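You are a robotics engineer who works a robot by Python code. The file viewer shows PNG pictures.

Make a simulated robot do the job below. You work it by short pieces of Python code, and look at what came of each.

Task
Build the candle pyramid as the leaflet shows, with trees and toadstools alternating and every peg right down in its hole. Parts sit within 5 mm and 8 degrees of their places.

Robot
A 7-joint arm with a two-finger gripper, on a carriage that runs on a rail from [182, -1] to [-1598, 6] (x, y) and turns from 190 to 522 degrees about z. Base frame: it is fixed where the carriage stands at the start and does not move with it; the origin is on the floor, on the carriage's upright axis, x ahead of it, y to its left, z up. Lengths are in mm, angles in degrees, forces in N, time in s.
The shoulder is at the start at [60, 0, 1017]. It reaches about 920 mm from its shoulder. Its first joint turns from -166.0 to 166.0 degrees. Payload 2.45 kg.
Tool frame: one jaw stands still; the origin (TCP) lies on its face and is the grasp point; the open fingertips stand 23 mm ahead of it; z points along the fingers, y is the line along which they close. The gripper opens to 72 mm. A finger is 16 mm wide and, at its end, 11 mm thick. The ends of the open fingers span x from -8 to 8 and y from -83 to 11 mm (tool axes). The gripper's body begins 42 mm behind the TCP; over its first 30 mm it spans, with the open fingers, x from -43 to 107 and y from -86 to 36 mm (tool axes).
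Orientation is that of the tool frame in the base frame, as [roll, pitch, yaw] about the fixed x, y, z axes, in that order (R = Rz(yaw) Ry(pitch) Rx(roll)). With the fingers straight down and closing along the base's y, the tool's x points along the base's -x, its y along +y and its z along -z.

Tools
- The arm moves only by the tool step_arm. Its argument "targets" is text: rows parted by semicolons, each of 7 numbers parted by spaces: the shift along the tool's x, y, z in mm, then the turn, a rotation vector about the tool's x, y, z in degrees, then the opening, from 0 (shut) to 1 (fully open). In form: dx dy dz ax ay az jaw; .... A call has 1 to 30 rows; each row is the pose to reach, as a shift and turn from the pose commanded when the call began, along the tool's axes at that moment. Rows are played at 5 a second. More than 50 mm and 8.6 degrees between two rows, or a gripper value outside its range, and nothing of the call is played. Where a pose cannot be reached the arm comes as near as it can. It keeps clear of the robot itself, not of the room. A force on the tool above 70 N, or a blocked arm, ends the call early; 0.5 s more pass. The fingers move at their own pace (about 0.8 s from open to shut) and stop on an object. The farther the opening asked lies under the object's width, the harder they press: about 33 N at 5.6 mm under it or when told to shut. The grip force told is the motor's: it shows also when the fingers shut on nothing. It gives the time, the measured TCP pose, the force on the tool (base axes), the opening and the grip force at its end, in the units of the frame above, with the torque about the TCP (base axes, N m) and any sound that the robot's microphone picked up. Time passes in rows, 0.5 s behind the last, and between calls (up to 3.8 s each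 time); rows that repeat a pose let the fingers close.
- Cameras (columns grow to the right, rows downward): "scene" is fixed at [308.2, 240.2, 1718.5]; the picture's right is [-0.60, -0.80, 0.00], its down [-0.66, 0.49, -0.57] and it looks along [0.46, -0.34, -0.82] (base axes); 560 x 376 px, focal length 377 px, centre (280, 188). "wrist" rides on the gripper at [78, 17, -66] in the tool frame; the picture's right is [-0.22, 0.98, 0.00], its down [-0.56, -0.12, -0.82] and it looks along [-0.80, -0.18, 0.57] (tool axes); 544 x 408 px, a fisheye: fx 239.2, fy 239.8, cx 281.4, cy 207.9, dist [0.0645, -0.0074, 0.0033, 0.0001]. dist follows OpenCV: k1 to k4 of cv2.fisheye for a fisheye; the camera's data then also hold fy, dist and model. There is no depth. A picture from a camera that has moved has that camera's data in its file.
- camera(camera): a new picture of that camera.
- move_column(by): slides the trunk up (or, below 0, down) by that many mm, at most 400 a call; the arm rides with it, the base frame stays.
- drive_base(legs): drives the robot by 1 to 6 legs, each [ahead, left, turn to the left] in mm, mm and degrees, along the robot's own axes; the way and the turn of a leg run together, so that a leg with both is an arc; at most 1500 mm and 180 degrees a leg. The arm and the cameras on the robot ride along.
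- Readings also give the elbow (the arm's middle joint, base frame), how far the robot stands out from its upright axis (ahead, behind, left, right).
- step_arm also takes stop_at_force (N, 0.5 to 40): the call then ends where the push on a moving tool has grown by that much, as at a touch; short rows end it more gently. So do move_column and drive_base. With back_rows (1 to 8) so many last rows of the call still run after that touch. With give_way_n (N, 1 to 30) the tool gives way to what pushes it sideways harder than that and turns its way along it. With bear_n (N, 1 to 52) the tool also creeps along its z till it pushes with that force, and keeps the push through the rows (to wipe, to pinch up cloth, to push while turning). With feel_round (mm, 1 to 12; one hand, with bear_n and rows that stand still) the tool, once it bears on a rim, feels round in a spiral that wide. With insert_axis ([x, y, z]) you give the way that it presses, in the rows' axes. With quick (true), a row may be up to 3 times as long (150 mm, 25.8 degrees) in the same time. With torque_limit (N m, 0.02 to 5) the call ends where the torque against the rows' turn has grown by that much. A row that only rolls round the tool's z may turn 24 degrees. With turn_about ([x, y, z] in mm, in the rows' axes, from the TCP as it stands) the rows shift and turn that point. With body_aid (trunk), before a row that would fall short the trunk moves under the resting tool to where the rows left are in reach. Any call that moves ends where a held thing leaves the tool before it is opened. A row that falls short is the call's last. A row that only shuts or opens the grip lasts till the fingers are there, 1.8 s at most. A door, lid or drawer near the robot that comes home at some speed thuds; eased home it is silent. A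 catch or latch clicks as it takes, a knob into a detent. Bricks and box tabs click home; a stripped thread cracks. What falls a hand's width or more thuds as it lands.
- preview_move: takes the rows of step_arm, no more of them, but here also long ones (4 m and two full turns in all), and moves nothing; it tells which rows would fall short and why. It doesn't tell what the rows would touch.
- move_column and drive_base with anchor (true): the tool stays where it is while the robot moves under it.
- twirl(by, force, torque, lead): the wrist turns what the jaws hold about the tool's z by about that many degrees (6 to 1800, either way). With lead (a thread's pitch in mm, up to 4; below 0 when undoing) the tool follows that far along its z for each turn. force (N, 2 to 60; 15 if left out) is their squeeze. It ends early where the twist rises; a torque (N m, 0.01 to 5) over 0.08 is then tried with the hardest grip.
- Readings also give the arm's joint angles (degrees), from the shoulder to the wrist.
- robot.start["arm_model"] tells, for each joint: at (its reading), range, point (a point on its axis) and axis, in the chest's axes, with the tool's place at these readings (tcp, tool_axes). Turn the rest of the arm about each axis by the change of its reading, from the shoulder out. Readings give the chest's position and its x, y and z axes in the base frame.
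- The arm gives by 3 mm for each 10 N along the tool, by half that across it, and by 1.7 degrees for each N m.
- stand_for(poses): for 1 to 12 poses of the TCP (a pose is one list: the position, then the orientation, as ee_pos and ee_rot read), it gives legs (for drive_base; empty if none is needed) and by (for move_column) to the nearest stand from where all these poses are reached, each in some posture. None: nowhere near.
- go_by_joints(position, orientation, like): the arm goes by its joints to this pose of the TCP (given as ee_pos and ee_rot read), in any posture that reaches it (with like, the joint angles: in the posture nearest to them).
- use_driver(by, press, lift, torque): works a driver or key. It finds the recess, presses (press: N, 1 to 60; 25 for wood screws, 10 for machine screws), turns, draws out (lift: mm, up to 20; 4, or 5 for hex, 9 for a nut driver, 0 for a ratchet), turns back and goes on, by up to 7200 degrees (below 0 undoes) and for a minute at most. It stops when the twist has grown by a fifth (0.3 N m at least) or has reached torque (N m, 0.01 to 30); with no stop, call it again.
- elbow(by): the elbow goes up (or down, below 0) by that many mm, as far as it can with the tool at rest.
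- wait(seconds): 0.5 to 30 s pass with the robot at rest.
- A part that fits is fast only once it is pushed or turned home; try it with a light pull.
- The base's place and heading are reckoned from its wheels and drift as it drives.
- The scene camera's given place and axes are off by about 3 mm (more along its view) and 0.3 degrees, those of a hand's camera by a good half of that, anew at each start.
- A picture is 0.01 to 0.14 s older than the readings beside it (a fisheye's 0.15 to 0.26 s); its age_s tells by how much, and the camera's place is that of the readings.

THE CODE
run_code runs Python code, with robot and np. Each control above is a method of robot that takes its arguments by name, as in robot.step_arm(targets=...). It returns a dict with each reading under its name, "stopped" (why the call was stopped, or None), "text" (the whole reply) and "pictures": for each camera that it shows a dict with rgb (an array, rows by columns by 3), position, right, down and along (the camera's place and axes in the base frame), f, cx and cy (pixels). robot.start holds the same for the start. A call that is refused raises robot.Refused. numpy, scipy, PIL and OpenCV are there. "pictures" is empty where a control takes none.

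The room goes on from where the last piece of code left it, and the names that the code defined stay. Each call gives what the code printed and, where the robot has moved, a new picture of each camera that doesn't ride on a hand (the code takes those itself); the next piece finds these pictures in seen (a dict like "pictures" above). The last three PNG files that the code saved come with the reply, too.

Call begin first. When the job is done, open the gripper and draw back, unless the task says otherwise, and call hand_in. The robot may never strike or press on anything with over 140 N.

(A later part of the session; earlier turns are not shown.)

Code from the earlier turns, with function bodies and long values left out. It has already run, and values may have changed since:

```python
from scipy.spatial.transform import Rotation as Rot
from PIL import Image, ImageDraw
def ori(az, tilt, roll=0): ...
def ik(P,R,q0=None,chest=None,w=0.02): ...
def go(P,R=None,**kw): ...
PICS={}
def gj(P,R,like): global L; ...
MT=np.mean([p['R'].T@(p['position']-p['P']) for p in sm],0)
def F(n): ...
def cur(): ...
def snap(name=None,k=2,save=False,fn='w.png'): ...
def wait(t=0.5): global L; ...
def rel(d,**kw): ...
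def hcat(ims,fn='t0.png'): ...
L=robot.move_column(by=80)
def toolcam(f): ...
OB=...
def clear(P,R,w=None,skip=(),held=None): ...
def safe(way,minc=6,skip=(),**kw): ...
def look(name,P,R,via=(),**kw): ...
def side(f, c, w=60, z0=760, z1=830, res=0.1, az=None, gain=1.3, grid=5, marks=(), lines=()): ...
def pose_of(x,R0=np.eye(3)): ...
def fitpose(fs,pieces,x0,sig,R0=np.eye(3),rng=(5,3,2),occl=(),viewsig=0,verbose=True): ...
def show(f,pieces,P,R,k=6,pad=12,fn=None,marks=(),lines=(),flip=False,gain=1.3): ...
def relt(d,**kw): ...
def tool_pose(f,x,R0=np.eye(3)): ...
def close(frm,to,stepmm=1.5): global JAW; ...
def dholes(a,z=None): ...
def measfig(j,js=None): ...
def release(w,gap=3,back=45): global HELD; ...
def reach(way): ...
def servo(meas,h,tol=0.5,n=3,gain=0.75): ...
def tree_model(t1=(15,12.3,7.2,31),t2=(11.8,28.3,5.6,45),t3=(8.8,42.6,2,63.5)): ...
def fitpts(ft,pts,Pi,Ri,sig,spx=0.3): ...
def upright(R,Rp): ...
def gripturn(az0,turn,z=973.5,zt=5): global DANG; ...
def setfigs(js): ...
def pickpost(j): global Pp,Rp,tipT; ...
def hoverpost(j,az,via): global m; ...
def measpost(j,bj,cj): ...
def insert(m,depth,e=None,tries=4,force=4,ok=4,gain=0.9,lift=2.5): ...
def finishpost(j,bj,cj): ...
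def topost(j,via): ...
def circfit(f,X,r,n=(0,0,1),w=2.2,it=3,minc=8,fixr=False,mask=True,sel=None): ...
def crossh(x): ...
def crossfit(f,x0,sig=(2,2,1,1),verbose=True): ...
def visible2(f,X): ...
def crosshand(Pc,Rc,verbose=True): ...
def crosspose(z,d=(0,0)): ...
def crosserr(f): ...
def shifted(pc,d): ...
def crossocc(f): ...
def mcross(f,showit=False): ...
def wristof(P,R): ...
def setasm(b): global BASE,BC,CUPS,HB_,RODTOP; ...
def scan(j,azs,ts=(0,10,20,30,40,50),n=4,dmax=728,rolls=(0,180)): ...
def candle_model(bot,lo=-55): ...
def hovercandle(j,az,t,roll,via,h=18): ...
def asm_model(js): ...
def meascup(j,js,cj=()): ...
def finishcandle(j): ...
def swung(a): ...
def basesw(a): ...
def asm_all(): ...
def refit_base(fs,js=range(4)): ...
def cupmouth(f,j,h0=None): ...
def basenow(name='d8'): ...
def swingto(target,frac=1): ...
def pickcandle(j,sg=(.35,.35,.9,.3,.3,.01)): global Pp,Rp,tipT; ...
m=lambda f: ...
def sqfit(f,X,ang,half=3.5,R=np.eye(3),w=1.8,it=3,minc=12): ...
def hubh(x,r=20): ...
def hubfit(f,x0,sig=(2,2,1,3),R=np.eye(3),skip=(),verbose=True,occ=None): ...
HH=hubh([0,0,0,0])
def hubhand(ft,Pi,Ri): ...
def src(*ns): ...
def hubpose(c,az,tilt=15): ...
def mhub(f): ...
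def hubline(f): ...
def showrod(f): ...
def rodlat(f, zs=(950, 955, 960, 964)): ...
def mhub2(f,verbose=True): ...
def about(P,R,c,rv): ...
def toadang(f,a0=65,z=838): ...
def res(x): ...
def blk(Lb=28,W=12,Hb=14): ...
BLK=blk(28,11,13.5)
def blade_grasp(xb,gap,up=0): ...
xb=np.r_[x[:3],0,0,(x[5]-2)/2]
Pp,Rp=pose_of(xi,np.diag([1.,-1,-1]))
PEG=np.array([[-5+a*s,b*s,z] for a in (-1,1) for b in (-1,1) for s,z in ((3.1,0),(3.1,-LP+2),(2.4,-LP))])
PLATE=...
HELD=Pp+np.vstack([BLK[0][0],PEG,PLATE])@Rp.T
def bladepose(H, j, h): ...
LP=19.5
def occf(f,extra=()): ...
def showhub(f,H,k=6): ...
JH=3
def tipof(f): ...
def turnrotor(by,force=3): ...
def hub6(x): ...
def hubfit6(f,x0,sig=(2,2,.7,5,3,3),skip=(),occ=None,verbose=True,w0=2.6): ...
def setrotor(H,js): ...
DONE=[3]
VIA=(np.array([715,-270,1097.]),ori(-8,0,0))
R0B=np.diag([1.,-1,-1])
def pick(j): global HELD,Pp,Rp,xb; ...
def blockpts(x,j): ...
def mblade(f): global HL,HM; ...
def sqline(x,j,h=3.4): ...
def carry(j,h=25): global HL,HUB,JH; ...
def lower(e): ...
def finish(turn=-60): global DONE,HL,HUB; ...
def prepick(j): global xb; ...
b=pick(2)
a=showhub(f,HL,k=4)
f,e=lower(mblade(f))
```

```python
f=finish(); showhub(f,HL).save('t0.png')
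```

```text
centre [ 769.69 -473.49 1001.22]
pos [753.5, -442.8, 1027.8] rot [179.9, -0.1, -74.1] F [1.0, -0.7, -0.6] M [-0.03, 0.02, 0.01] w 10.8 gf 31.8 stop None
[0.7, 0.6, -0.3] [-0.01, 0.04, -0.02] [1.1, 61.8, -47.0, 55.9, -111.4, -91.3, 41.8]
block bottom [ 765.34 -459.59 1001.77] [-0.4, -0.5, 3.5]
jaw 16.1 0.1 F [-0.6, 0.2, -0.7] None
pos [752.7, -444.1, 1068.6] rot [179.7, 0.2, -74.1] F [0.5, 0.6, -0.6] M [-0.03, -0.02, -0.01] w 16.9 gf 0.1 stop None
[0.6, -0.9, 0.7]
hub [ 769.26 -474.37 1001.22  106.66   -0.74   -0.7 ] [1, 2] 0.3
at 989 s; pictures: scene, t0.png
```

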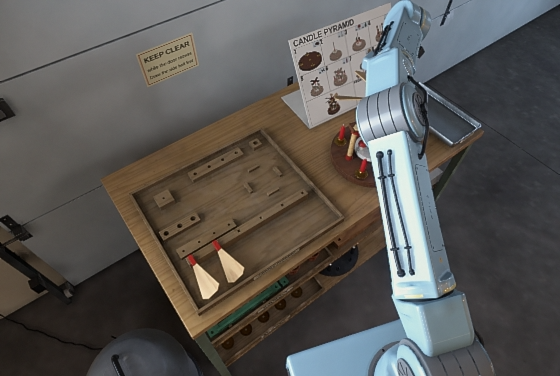

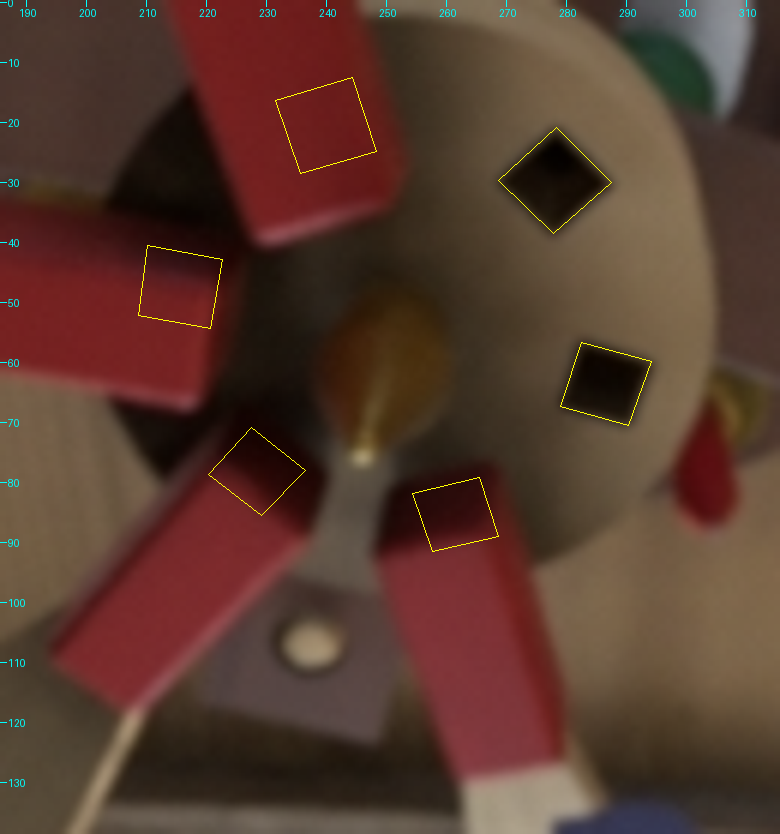

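```python
a=prepick(1); b=pick(1); hcat([a,b],'t0.png')
```

```text
pos [763.6, 95.8, 849.9] rot [179.8, 0.0, -1.9] F [0.9, 0.2, 0.6] M [-0.05, -0.04, -0.01] w 21.2 gf 0.0 stop None
fit [780.22 106.   799.19  -0.52  -0.11  -1.21] [(87, -0.1, 0.16)] 
in tool [16.81 -9.67 50.36] [-53.6, 59.4, -32.9, 96.3, -120.7, -45.6, -10.8]
fit [780.28 106.79 799.21  -0.4   -0.14  -0.87] [(85, -0.09, 0.18)] 
in tool [18.4  -9.54 44.99]
fit [779.79 105.95 799.12  -0.21  -0.28  -0.25] [(86, -0.01, 0.28)] 
grip point in tool [ 0.61 -8.51 19.  ]
fit [780.8  105.63 799.09  -0.19  -0.28  -0.38] [(81, 0.04, 0.27)] 
grip point in tool [ 1.78 -5.38 17.97]
fit [780.75 105.7  799.08  -0.15  -0.3   -0.35] [(81, 0.02, 0.26)] 
grip point in tool [ 1.73 -5.48 18.03]
[20.23 -5.62 25.02] [0.2, -0.2, -0.4]
Traceback (most recent call last):
  File "code185", line 1, in <module>
    a=prepick(1); b=pick(1); hcat([a,b],'t0.png')
                    ~~~~^^^
  File "code175", line 12, in pick
    if not(-7.2<Pi[1]<-4.8 and 16.5<Pi[0]<20 and 24<Pi[2]<27.5): raise RuntimeError('off')
                                                                 ^^^^^^^^^^^^^^^^^^^^^^^^^
RuntimeError: off
at 999 s; pictures: scene
```

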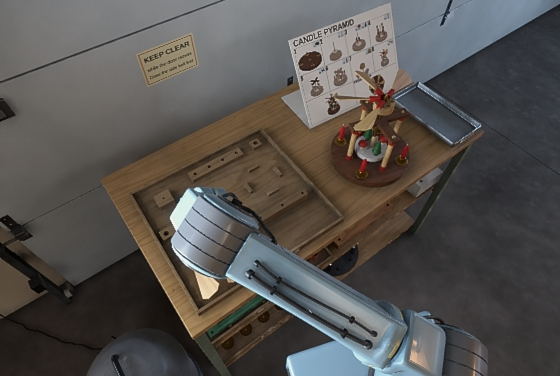

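```python
def grab(j):
    global Pp,Rp,HELD
    for i in range(4):
        wait(); f=snap('g1'); x=fitpose([f],BLK,xb,(1.5,1.5,.3,.5,.5,1)); Pi,Ri=tool_pose(f,x); print(Pi,L['wrist_force'])
        if -7.0<Pi[1]<-5.2 and 17<Pi[0]<19.6 and 24.2<Pi[2]<27: break
        relt(Pi-[18.4,-6.1,25.6],verbose=False,stop_at_force=3)
    else: raise RuntimeError('off')
    close(19,9); r=rel([0,0,32],stop_at_force=6,stepmm=3)
    if r['stopped']: raise RuntimeError(r['stopped'])
    for k in ('blade%d'%j,'bladeblk%d'%j): OB.pop(k,None)
    wait(); f=snap('g3'); ft=toolcam(f)
    xi=fitpose([ft],BLK,[Pi[0],-5.45,Pi[2],0,0,0],(.7,.4,.5,.6,1,.6),R0=R0B); Pp,Rp=pose_of(xi,R0B)
    HELD=Pp+np.vstack([BLK[0][0],PEG,PLATE])@Rp.T; print(L['gripper_width'])
    return show(ft,BLK+[(PEG,None)],Pp,Rp,k=7)
grab(1).save('t0.png')
```

```text
fit [780.73 105.65 799.09  -0.18  -0.26  -0.45] [(81, 0.03, 0.24)] 
[20.21 -5.58 25.  ] [0.5, -0.1, 0.4]
fit [780.18 107.19 799.04  -0.18  -0.36  -0.37] [(78, 0.1, 0.3)] 
[18.35 -6.94 25.37] [1.0, 0.1, 0.5]
closed 10.8 32.3 F [0.7, 2.9, -0.4] None
pos [761.6, 100.6, 857.7] rot [-179.8, -0.3, -1.0] F [0.0, -0.7, -0.2] M [-0.05, 0.01, 0.01] w 10.8 gf 32.8 stop None
fit [18.24 -5.14 25.53 -0.29  0.34 -0.13] [(45, -0.02, 0.25)] 
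10.8
at 1006 s; pictures: scene, t0.png
```

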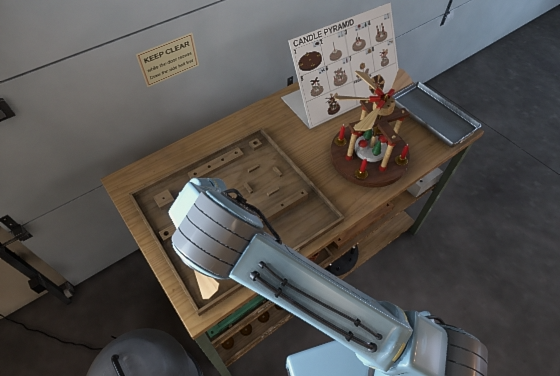

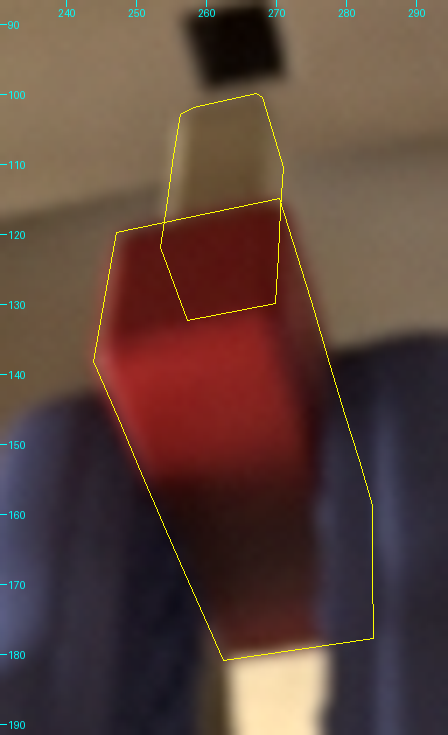

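```python
def mblade(f):
    global HM
    x=hubfit6(f,HL,sig=(1.5,1.5,.5,.3,.4,.4),occ=occf(f,[blockpts(HL,j) for j in DONE]),skip=DONE)
    if x is None: x=HL
    HM=x
    Rw=f['TR']@Rp; da=(np.degrees(np.arctan2(Rw[1,0],Rw[0,0]))-x[3]-60*JH)%360-180
    print('   yaw off %.1f'%da)
    return tipof(f)-hub6(x)[0][JH]
f=carry(1); PICS['p0_5']=PICS['p0']; a=showhub(f,HL,k=4); f,e=lower(mblade(f)); hcat([a,showhub(f,HM,k=4)],'t0.png'); print(f['TP']+f['TR']@Pp)
```

```text
pos [735.8, -472.0, 1072.4] rot [-179.6, 0.5, -13.3] F [-0.1, 0.1, -0.5] M [0.02, -0.02, -0.01] w 10.8 gf 32.3 stop None
[8.3, 58.8, -39.0, 48.7, -117.2, -97.9, -13.5]
hub [ 768.89 -473.24 1001.27  106.51    0.11    0.16] [1, 2] 0.1
hub [ 768.88 -473.24 1001.27  106.52    0.11    0.16] [1, 2] 0.0
   yaw off 0.3
hub [ 768.82 -473.17 1001.27  106.51    0.11    0.16] [2] 0.0
   yaw off 0.4
  e [ 1.33 -1.25  5.78] F [-0.3, 1.8, -0.1]
hub [ 769.48 -472.71 1001.25  106.52    0.11    0.16] [2] 0.0
   yaw off 0.3
  e [-0.37 -0.01  3.78] F [-0.1, 0.2, 0.5]
pos [735.6, -471.4, 1028.0] rot [-179.7, 0.5, -13.3] F [0.8, 0.6, 1.0] M [0.01, -0.03, -0.01] w 10.8 gf 32.5 stop stopped in row 18: the force on the tool changed by as much as was asked; the commanded pose now lies on the row's line, as far along as the tool got
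hub [ 767.29 -473.71 1001.36  106.5     0.09    0.18] [2] 0.1
   yaw off 0.4
[  0.43  -0.19 -18.86] [0.3, -0.2, 0.7] [0.01, -0.05, -0.02]
[ 753.19 -470.37 1002.05]
at 1018 s; pictures: scene, t0.png
```

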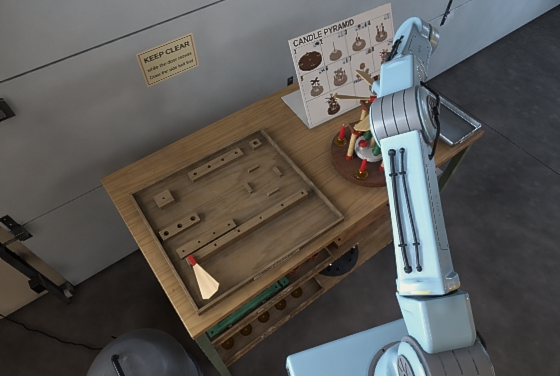

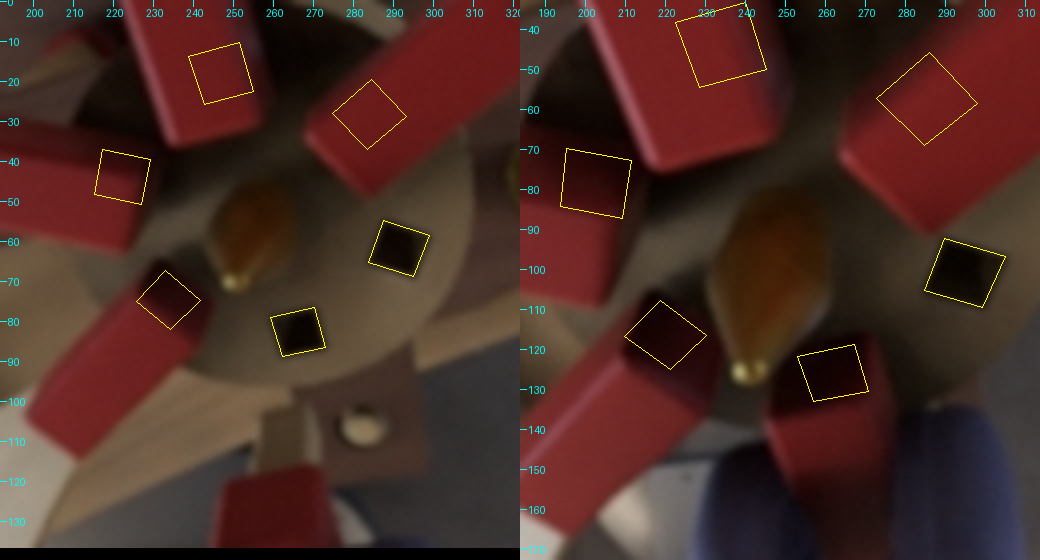

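```python
f=finish(-62.3); showhub(f,HL).save('t0.png')
```

```text
centre [ 767.8  -473.77 1002.01]
pos [757.3, -443.4, 1027.9] rot [-179.7, 0.2, -75.6] F [0.1, 0.3, 1.3] M [-0.05, -0.05, -0.01] w 10.8 gf 32.1 stop None
[-0.5, 0.5, 2.8] [-0.06, -0.04, -0.02] [1.7, 62.0, -46.2, 54.6, -111.5, -91.9, 44.2]
block bottom [ 766.33 -459.34 1002.37] [0.4, 0.1, 0.0]
jaw 16.1 0.7 F [0.1, 0.1, -0.1] None
pos [754.4, -444.4, 1072.3] rot [-179.6, 0.4, -75.9] F [0.7, 0.0, 0.0] M [0.01, -0.03, -0.01] w 16.8 gf 0.1 stop None
[-0.1, -0.1, 0.2]
hub [ 768.83 -474.26 1001.36   45.26   -0.03   -0.1 ] [2] 0.0
at 1029 s; pictures: scene, t0.png
```

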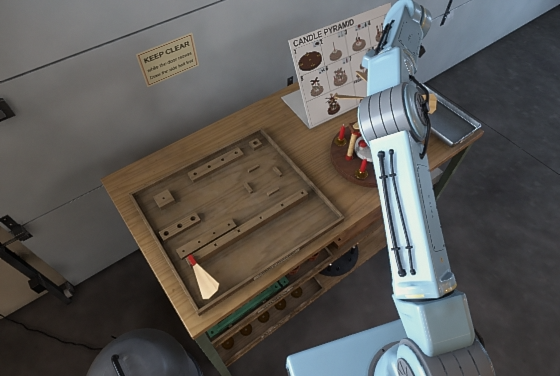

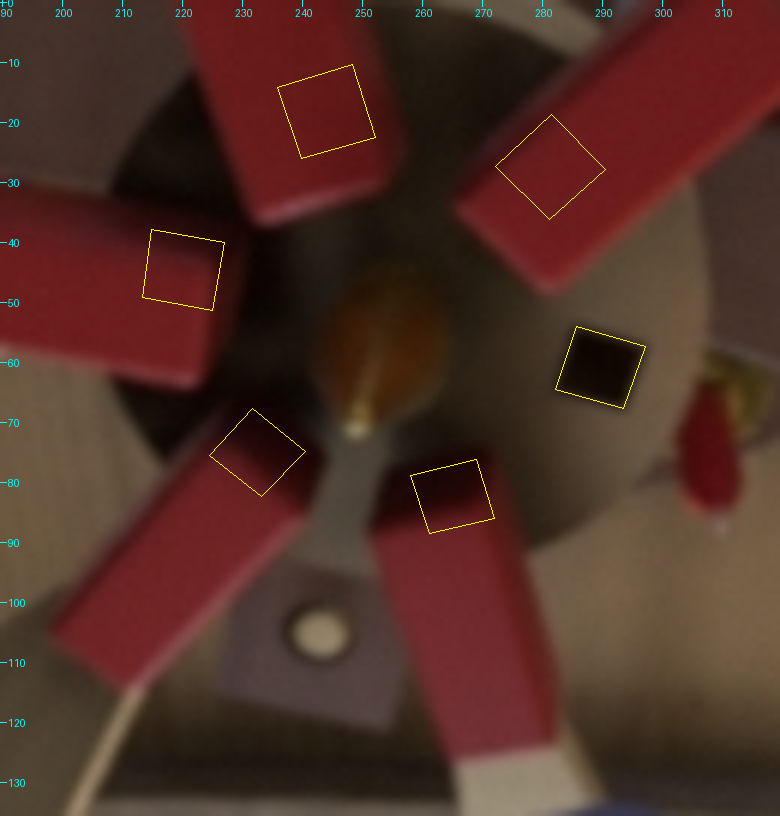

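```python
a=prepick(0)
Pg,Rg=blade_grasp(xb,4,18); go(Pg,Rg,stop_at_force=3,verbose=False); wait(); f=snap('g0')
x=fitpose([f],BLK,xb,(1.5,1.5,.3,.5,.5,2)); t=tool_pose(f,x)[0]; print('in tool',t)
assert -13<t[1]<-7 and 15.5<t[0]<21
xb=np.r_[x[:2],799.2,0,0,(x[5]+xb[5])/2]
Pg,Rg=blade_grasp(xb,3); print(clear(Pg,Rg,skip=('blade0','bladeblk0'))[:3]); r=go(Pg,Rg,stop_at_force=3,verbose=False); assert not r['stopped']
b=grab(0); hcat([a,b],'t0.png')
```

```text
pos [762.1, 170.2, 848.0] rot [179.6, 0.0, -1.6] F [-0.5, 0.0, -0.1] M [0.01, 0.0, 0.0] w 22.1 gf 0.1 stop None
fit [782.34 180.23 799.19  -0.34  -0.09  -1.11] [(95, -0.04, 0.17)] 
in tool [ 20.61 -10.88  48.86] [-60.0, 61.1, -32.7, 91.8, -122.1, -48.0, -0.1]
fit [781.59 180.19 799.23  -0.39  -0.02  -1.06] [(88, -0.08, 0.19)] 
in tool [17.11 -9.71 45.2 ]
[(3.1, 'ffix', 'bladerack'), (3.1, 'fmov', 'bladerack'), (28.9, 'fmov', 'wallL')]
fit [782.26 180.89 799.04  -0.14  -0.34  -0.56] [(89, 0.08, 0.25)] 
[17.92 -9.41 25.69] [-0.3, 0.0, 0.5]
fit [782.21 179.58 799.08  -0.12  -0.25  -0.51] [(78, 0.05, 0.29)] 
[18.96 -5.72 25.09] [0.1, -1.0, 0.2]
closed 11.0 32.8 F [1.3, 0.4, 0.4] None
pos [763.5, 174.6, 856.9] rot [179.7, 0.1, -1.2] F [-0.4, -0.5, 0.3] M [0.0, 0.01, 0.02] w 11.0 gf 32.9 stop None
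fit [18.96 -5.21 25.25 -0.15  0.39 -0.19] [(46, -0.04, 0.29)] 
11.0
at 1044 s; pictures: scene, t0.png
```

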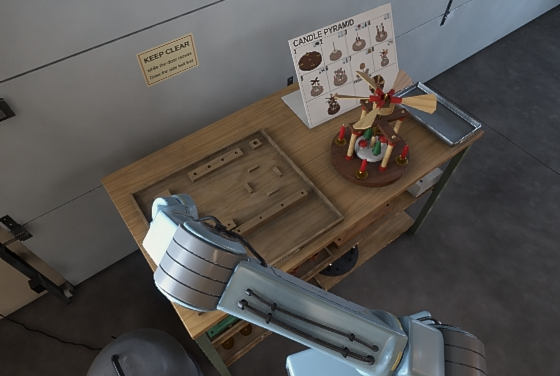

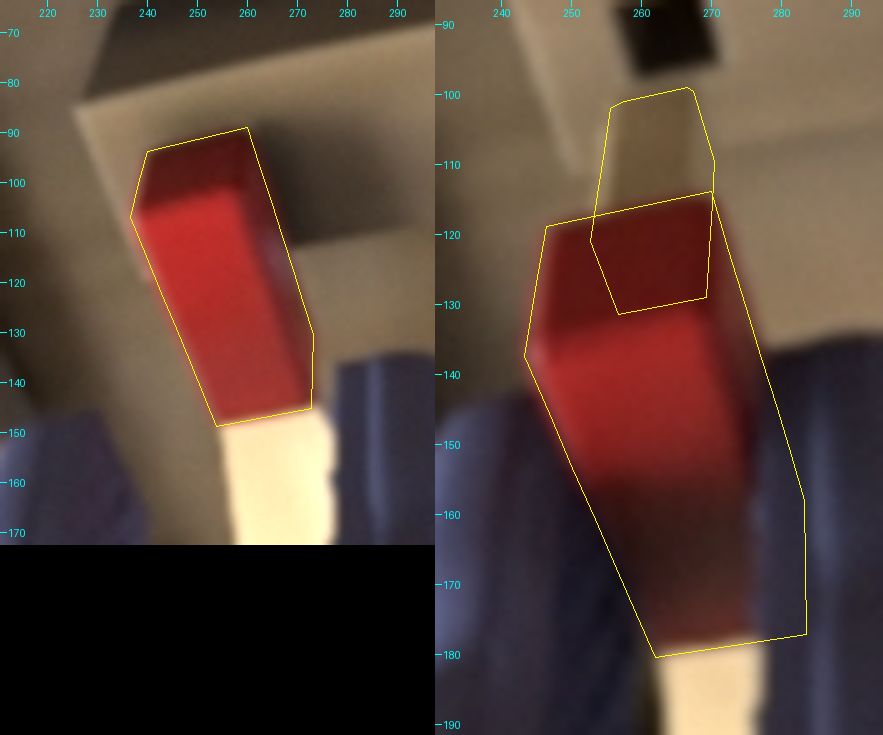

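```python
f=carry(2,22); PICS['p0_6']=PICS['p0']
RBS=[(blockpts(np.zeros(6),j),'red') for j in DONE]
def rotorfit(f,x0,sig=(1.5,1.5,1,1,1,2),verbose=True):
    R0=Rot.from_euler('z',x0[3],degrees=True).as_matrix()
    oc=[f['TP']+(Pp+pts@Rp.T)@f['TR'].T for pts in (BLK[0][0],PEG)] if HELD is not None else []
    x=fitpose([f],RBS,[*x0[:3],0,0,0],sig,R0=R0,occl=oc,verbose=verbose); return pose_of(x,R0)
Pr,Rr=rotorfit(f,HL)
o=sqfit(f,Pr+Rr@HH[2],120,3.35,R=Rr,w=2.2); print(o, Pr+Rr@HH[2], hub6(HL)[0][2])
H2=Rr.T@(o[1]-Pr); print(H2,HH[2])
show(f,RBS,Pr,Rr,k=5,fn='t0.png',marks=[o[1]],gain=1.6)
```

```text
pos [736.5, -470.2, 1065.6] rot [-179.6, 0.5, -14.7] F [0.9, 0.1, -0.7] M [0.02, -0.02, -0.03] w 11.0 gf 33.3 stop None
[7.9, 58.8, -39.1, 49.6, -117.4, -96.9, -12.7]
hub [ 769.3  -474.14 1001.34   44.74   -0.02   -0.06] [2] 0.0
fit [ 770.25 -474.28 1003.11    0.03    0.52    0.36] [(424, 0.02, 0.26)] 
(array([268.11,  85.94]), array([ 750.8 , -469.46, 1003.28]), np.float64(3.349692034045144), 0.024028211326680496) [ 750.93 -469.13 1003.28] [ 750.   -468.88 1001.32]
[-10.32  17.18  -0.  ] [-10.    17.32   0.  ]
at 1049 s; pictures: scene, t0.png
```

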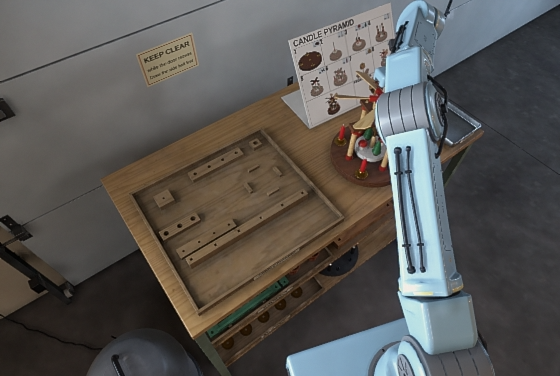

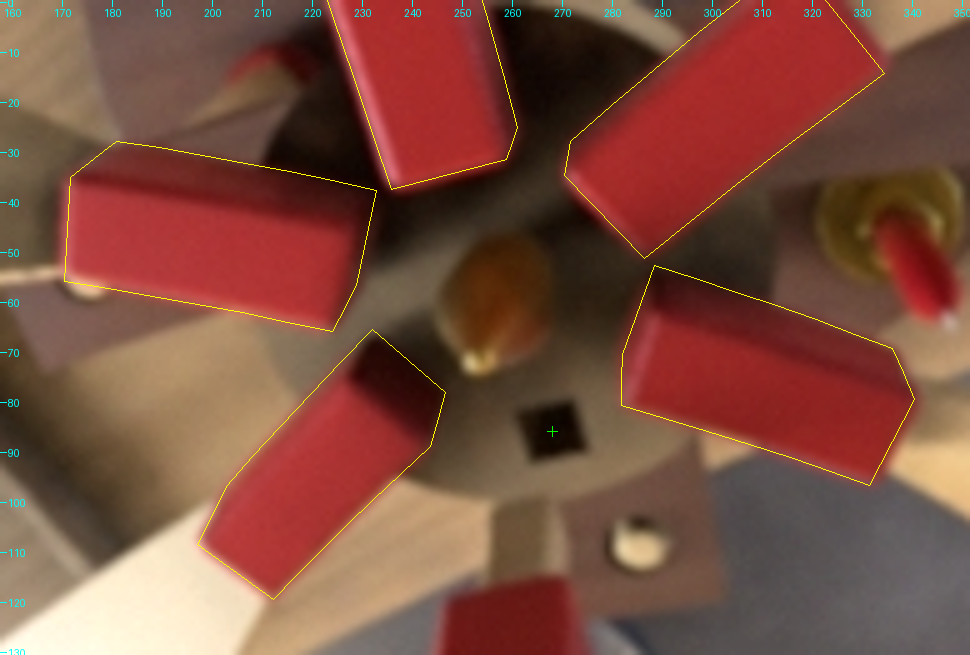

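```python
H2=Rr.T@(hub6(HL)[0][2]-Pr); XR=np.r_[Pr,HL[3]+0.3]
def mblade(f):
    global HM
    P_,R_=rotorfit(f,XR,sig=(1.5,1.5,.8,.5,.5,1.5)); h=P_+R_@H2
    HM=HL.copy(); HM[:3]+=h-hub6(HL)[0][2]
    return tipof(f)-h
e=mblade(f); print(e); rel([-e[0],-e[1],-(e[2]-6)],stop_at_force=3,verbose=False)
e=servo(mblade,3,tol=0.5,n=3,gain=0.7); a=showhub(F('last'),HM,k=4)
r=rel([0,0,-(e[2]+LP+4)],stop_at_force=3,stepmm=1.5); wait(); f=snap('last'); e=mblade(f); print(e,L['wrist_force'],L['moment'],f['TP']+f['TR']@Pp)
hcat([a,showhub(f,HM,k=4)],'t0.png')
```

```text
fit [ 770.38 -474.4  1003.46   -0.15    0.48    0.11] [(423, 0.06, 0.28)] 
[ 1.01  1.21 20.77]
fit [ 769.99 -473.89 1002.77   -0.06    0.65    0.1 ] [(455, 0.08, 0.36)] 
  e [ 0.34 -0.11  6.07] F [-0.1, 0.1, -0.1]
fit [ 770.46 -474.66 1002.43    0.24    0.59   -0.04] [(480, 0.06, 0.26)] 
  e [ 0.43 -0.42  3.47] F [-0.1, -0.5, 0.0]
fit [ 770.26 -473.94 1002.86    0.26    0.3    -0.11] [(442, 0.0, 0.29)] 
  e [-0.42 -0.79  3.71] F [-0.1, -0.6, -0.2]
fit [ 770.41 -474.77 1002.74   -0.22    0.6     0.15] [(467, 0.1, 0.35)] 
  e [0.   0.48 2.78] F [-1.0, 0.8, 0.3]
pos [734.1, -472.6, 1027.7] rot [-179.5, 0.4, -14.7] F [0.5, -0.1, 0.6] M [-0.02, -0.03, 0.02] w 11.0 gf 32.4 stop stopped in row 17: the force on the tool changed by as much as was asked; the commanded pose now lies on the row's line, as far along as the tool got
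fit [ 768.33 -475.58 1002.6    -0.75   -1.51    0.8 ] [(593, -0.04, 0.44)] 
[  0.52   0.11 -18.11] [0.5, 0.0, -0.2] [0.02, -0.04, 0.01] [ 753.43 -471.72 1001.41]
at 1058 s; pictures: scene, t0.png
```

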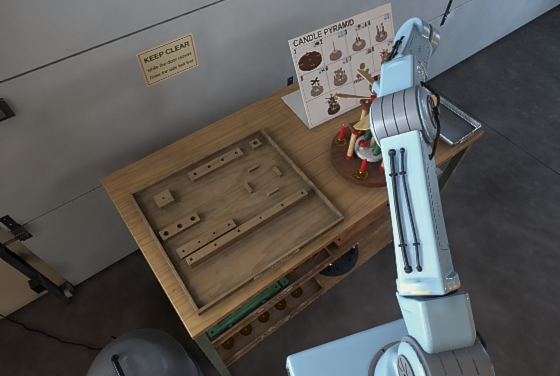

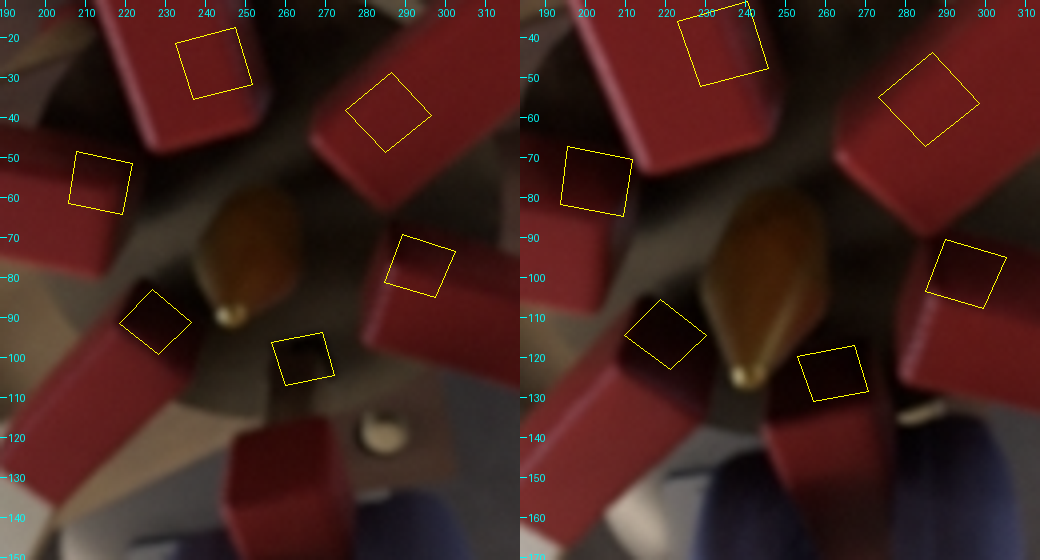

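```python
r=rel([0.8,1.0,-3],stop_at_force=5,stepmm=1,verbose=False); wait(); f=snap('last'); print(f['TP']+f['TR']@Pp,L['wrist_force'])
rel([0,0,0.5],verbose=False)
release(16.5,gap=2.5,back=50); DONE=DONE+[2]; wait(); f=snap('rel6',save=True,fn='t1.png'); print(L['wrist_force'])
RBS=[(blockpts(np.zeros(6),j),'red') for j in range(6)]
Pr,Rr=rotorfit(f,[769,-474,1002,44.7]); print(Pr,Rr[:,2],np.degrees(np.arctan2(Rr[1,0],Rr[0,0])))
HUB=np.r_[769,-474,1001.3,np.degrees(np.arctan2(Rr[1,0],Rr[0,0]))]; setrotor(HUB,range(6))
show(f,RBS,Pr,Rr,k=5,fn='t0.png',gain=1.6)
```

```text
[ 753.98 -470.33 1001.96] [-0.7, -0.6, 0.6]
jaw 16.0 0.0 F [-0.5, -0.5, 0.4] None
pos [735.1, -474.8, 1079.1] rot [-179.7, 0.3, -14.6] F [0.0, 0.2, -0.4] M [0.01, -0.02, 0.0] w 16.0 gf 0.0 stop None
[-0.1, -0.2, 0.5]
fit [ 769.35 -474.15 1002.67   -0.31   -1.22   -0.03] [(463, 0.02, 0.3)] 
[ 769.35 -474.15 1002.67] [-0.02  0.01  1.  ] 44.67964599846574
at 1065 s; pictures: scene, t1.png, t0.png
```

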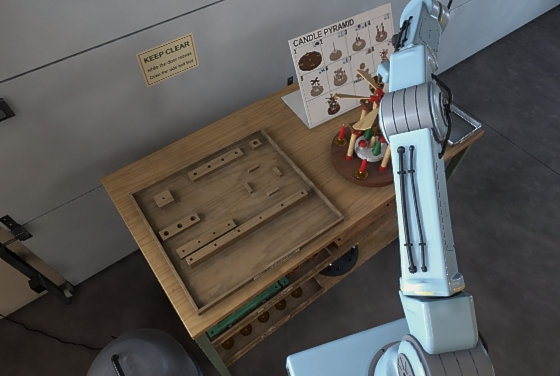

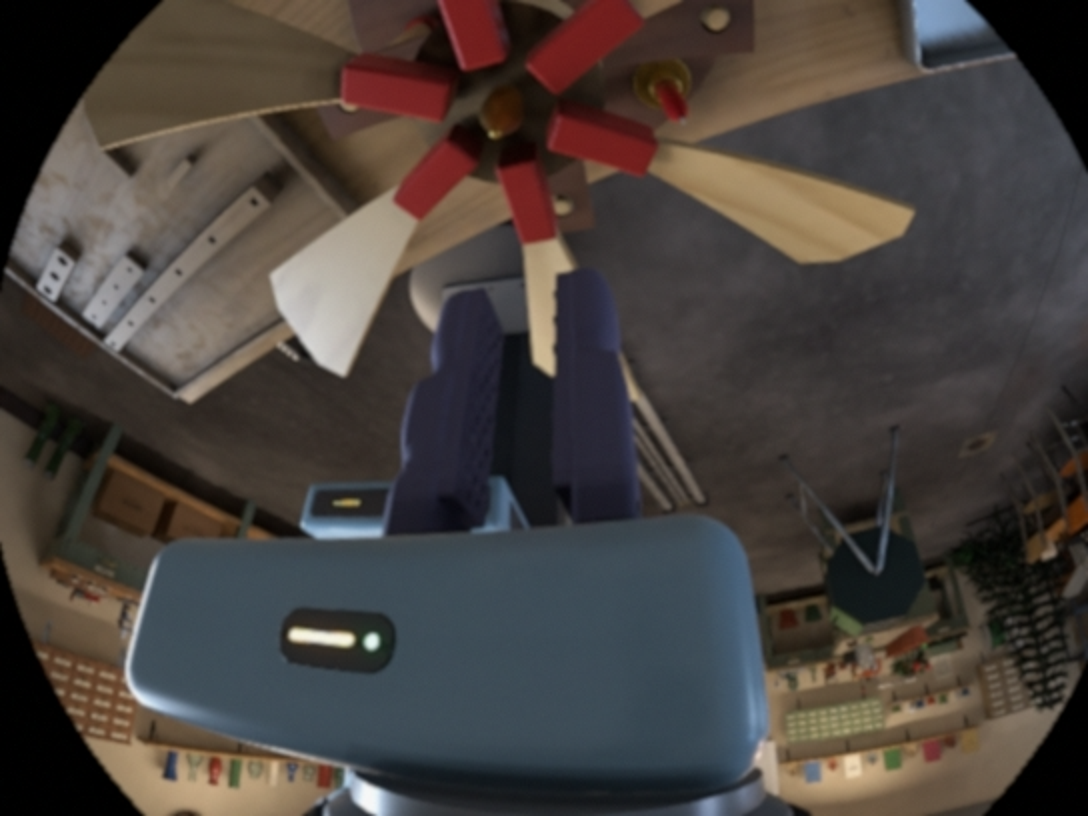

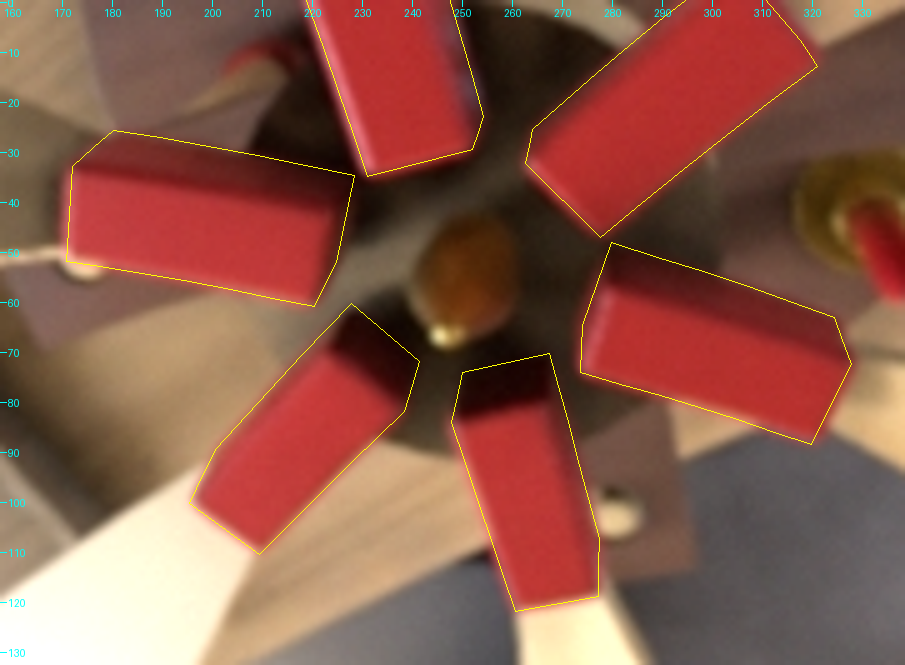

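```python
P,R=cur()
safe([([P[0],P[1],1100],R),VIA,([640,-60,1060],ori(-5,0,0))],jaw=1.0)
gj([640,-40,1050],ori(-30,15,180),[20,23,3,128,-5,10,-10])
def campose(az,r,z,tilt=25,yaw=0,c=(769,-474)):
    # camera at distance r from the axis, seen from the axis in direction az
    C=np.array([c[0]+r*np.cos(np.radians(az)),c[1]+r*np.sin(np.radians(az)),z]); R=ori(az-180+10+yaw,tilt,180); return C-R@MT,R
for az,r_,z in ((75,300,1003),(105,300,1003),(135,300,1003),(165,300,1003),(195,300,1003),(75,290,870),(120,290,870),(165,290,870),(210,290,870)):
    P_,R_=campose(az,r_,z); q,e=ik(P_,R_); print(az,z,P_.round(),clear(P_,R_)[:2],q.round(),round(e,1))
```

```text
pos [640.6, -60.6, 1058.5] rot [179.8, 0.0, -5.3] F [-1.0, -0.3, -1.1] M [-0.05, 0.0, 0.0] w 72.0 gf 0.0 stop None
pos [640.0, -39.0, 1049.9] rot [-179.9, 15.2, 149.8] F [0.2, 0.1, -0.5] M [0.02, 0.01, 0.0] w 72.0 gf 0.0 stop None
[-19.7, 15.9, 1.1, 128.8, -27.7, 27.3, 42.5] [379.7, -20.8, 1470.4]
75 1003 [ 820. -281.  976.] [(21.2, 'body', 'RP1_3'), (36.2, 'fmov', 'RP1_3')] [-13.  53. -19.  76. -27.  55.  71.] 0.0
105 1003 [ 717. -282.  976.] [(19.8, 'body', 'RP1_3'), (36.8, 'ffix', 'RP1_3')] [-10.  39. -18. 108. -24.  19.  56.] 0.0
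135 1003 [ 628. -333.  976.] [(21.2, 'body', 'RP2_3'), (36.2, 'fmov', 'RP2_3')] [ 24.  32.   6. 121. -36.   3.  31.] 0.0
165 1003 [ 576. -423.  976.] [(19.8, 'body', 'RP2_3'), (36.8, 'ffix', 'RP2_3')] [ 67.  45.  44. 111. -37.  22. -29.] 0.0
195 1003 [ 577. -526.  976.] [(21.2, 'body', 'RP3_3'), (36.2, 'fmov', 'RP3_3')] [ 67.  57.  44.  82. -29.  57. -91.] 0.0
75 870 [ 818. -291.  843.] [(58.1, 'body', 'RP1_3')] [-13.  66. -20.  75. -21.  42.  77.] 0.0
120 870 [ 674. -310.  843.] [(59.3, 'body', 'RP1_3'), (62.8, 'body', 'C1')] [ -2.  53. -17. 115. -16. -12.  47.] 0.0
165 870 [ 586. -425.  843.] [(57.6, 'body', 'RP2_3')] [ 57.  58.  30. 109. -56.   6.  -6.] 0.0
210 870 [ 605. -569.  843.] [(58.1, 'body', 'RP3_3'), (63.0, 'body', 'C2')] [ 31.  75. -29.  57. -99. -83.  74.] 0.1
at 1072 s; pictures: scene
```

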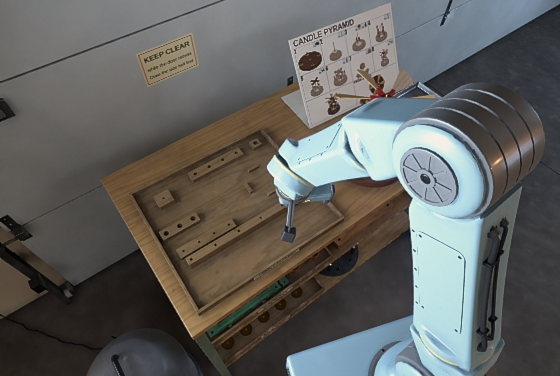

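```python
ims=[]
first=True
for az in (75,105,135,165):
    P_,R_=campose(az,310,1003,tilt=22)
    via=[campose(az,400,1060,tilt=22)] if first else [campose(az-15,318,1003,tilt=22)]
    first=False
    f=look('fin%d'%az,P_,R_,via=via,minc=15)
    ims.append(side(f,[769,-474],w=110,z0=925,z1=1040,res=0.2,gain=1.4,grid=10))
hcat(ims[:2],'t0.png'); hcat(ims[2:],'t1.png'); Image.fromarray(F('fin135')['rgb']).resize((1088,816),Image.BICUBIC).rotate(180).save('t2.png')
```

```text
fin75 [-12.3, 53.6, -17.6, 75.3, -24.6, 56.1, 68.6] [577.5, -80.1, 1296.7]
fin105 [-5.8, 37.9, -12.0, 108.4, -27.7, 22.2, 56.8] [500.0, -97.6, 1382.2]
fin135 [25.3, 31.7, 8.4, 122.1, -37.9, 6.0, 30.7] [410.1, -190.9, 1413.3]
fin165 [66.8, 44.2, 43.2, 112.0, -40.5, 24.8, -26.6] [276.6, -321.0, 1357.7]
at 1080 s; pictures: scene, t0.png, t1.png, t2.png
```

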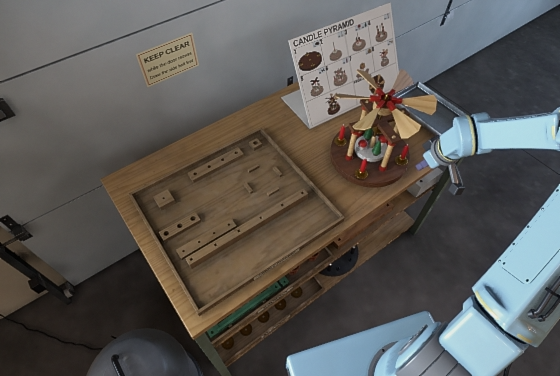

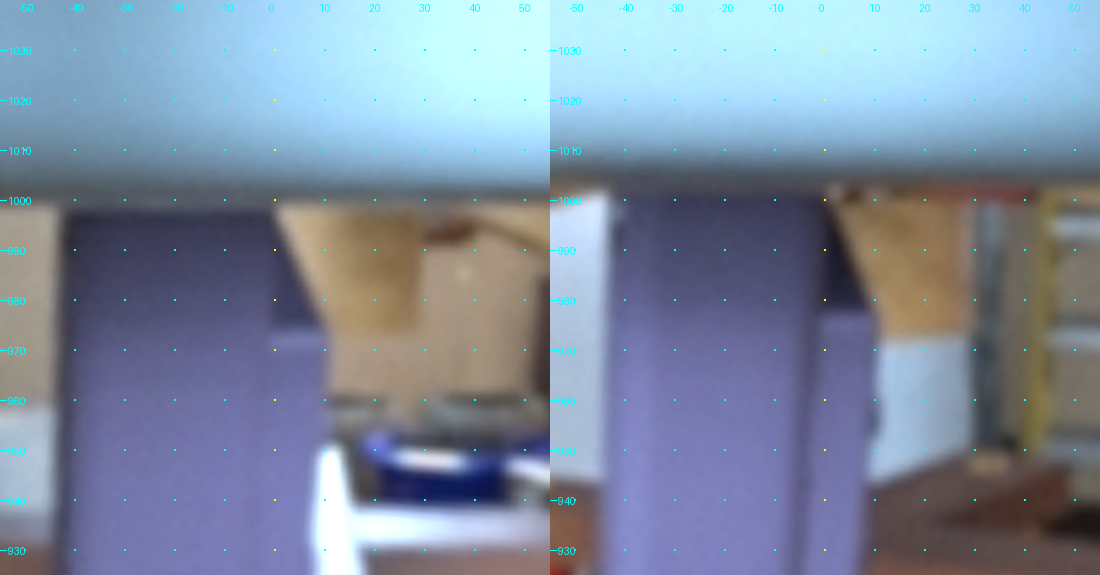

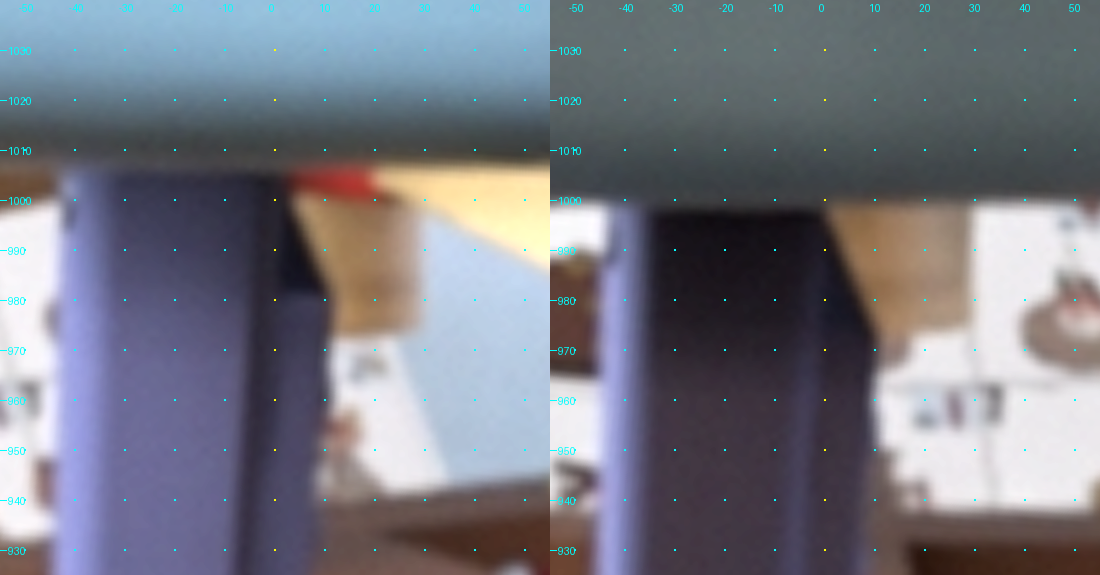

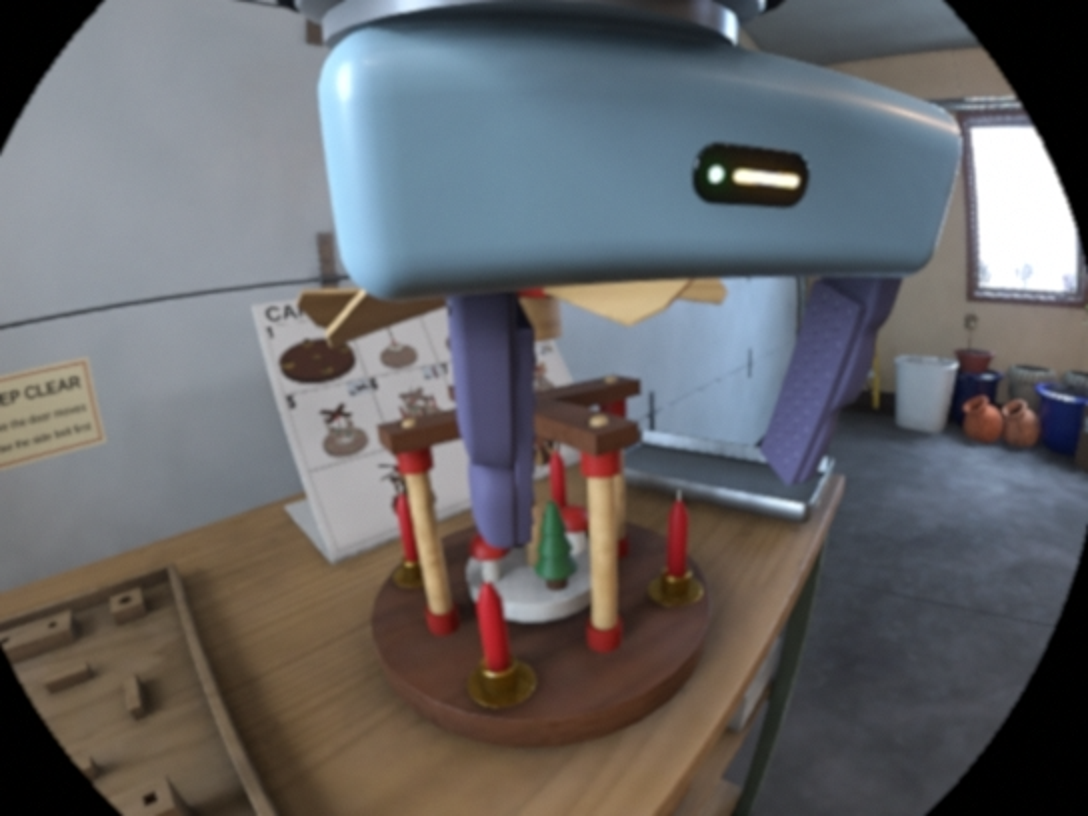

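```python
ims=[]
for i,az in enumerate((165,135,105,75)):
    P_,R_=campose(az,300,1003,tilt=38,yaw=15)
    via=[campose(az,325,1003,tilt=30,yaw=8)] if i==0 else [campose(az+15,308,1003,tilt=38,yaw=15)]
    f=look('fin%d'%az,P_,R_,via=via,minc=15)
    ims.append(side(f,[769,-474],w=110,z0=925,z1=1040,res=0.2,gain=1.4,grid=10))
hcat(ims[:2],'t0.png'); hcat(ims[2:],'t1.png'); Image.fromarray(F('fin135')['rgb']).resize((1088,816),Image.BICUBIC).rotate(180).save('t2.png')
```

```text
Traceback (most recent call last):
  File "code195", line 5, in <module>
    f=look('fin%d'%az,P_,R_,via=via,minc=15)
  File "code39", line 69, in look
    safe(list(via)+[(P,R)],verbose=False,**kw); wait(); f=snap(name); print(name,L['joint angles'],L['elbow']); return f
    ~~~~^^^^^^^^^^^^^^^^^^^^^^^^^^^^^^^^^^^^^^
  File "code39", line 63, in safe
    raise RuntimeError('not moved: %s | %s'%(cl,t))
RuntimeError: not moved: [(-1.0, 'fmov', 'RP2_3'), (23.2, 'body', 'RP2_3'), (25.5, 'fmov', 'RP2_2')] | every row is in reach
at 1080 s; pictures: scene
```

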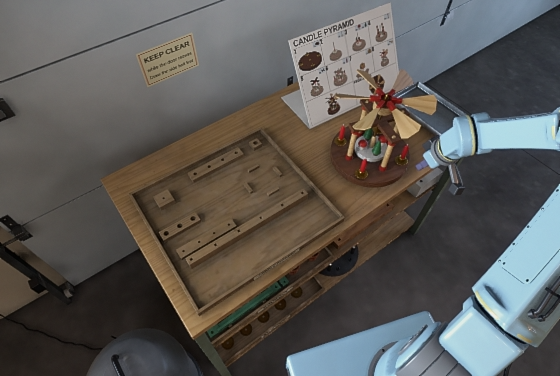

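```python
ims=[]
for i,az in enumerate((165,135,105,75)):
    P_,R_=campose(az,325,1003,tilt=37,yaw=13)
    via=[campose(az,345,1003,tilt=24,yaw=3)] if i==0 else [campose(az+15,332,1003,tilt=37,yaw=13)]
    f=look('fin%d'%az,P_,R_,via=via,minc=15)
    ims.append(side(f,[769,-474],w=110,z0=925,z1=1040,res=0.2,gain=1.4,grid=10))
hcat(ims[:2],'t0.png'); hcat(ims[2:],'t1.png'); Image.fromarray(F('fin135')['rgb']).resize((1088,816),Image.BICUBIC).rotate(180).save('t2.png')
```

```text
fin165 [84.2, 51.6, 62.4, 118.2, -39.2, 20.3, -42.1] [184.2, -349.5, 1326.4]
fin135 [40.1, 30.0, 25.9, 130.3, 9.8, -15.2, -21.6] [363.0, -212.5, 1423.8]
fin105 [-7.8, 34.5, -8.5, 115.3, 90.9, -17.6, -51.7] [486.3, -80.2, 1398.8]
fin75 [-6.6, 50.7, 0.8, 78.0, 145.5, -56.9, -62.4] [560.6, -98.8, 1314.0]
at 1088 s; pictures: scene, t0.png, t1.png, t2.png
```

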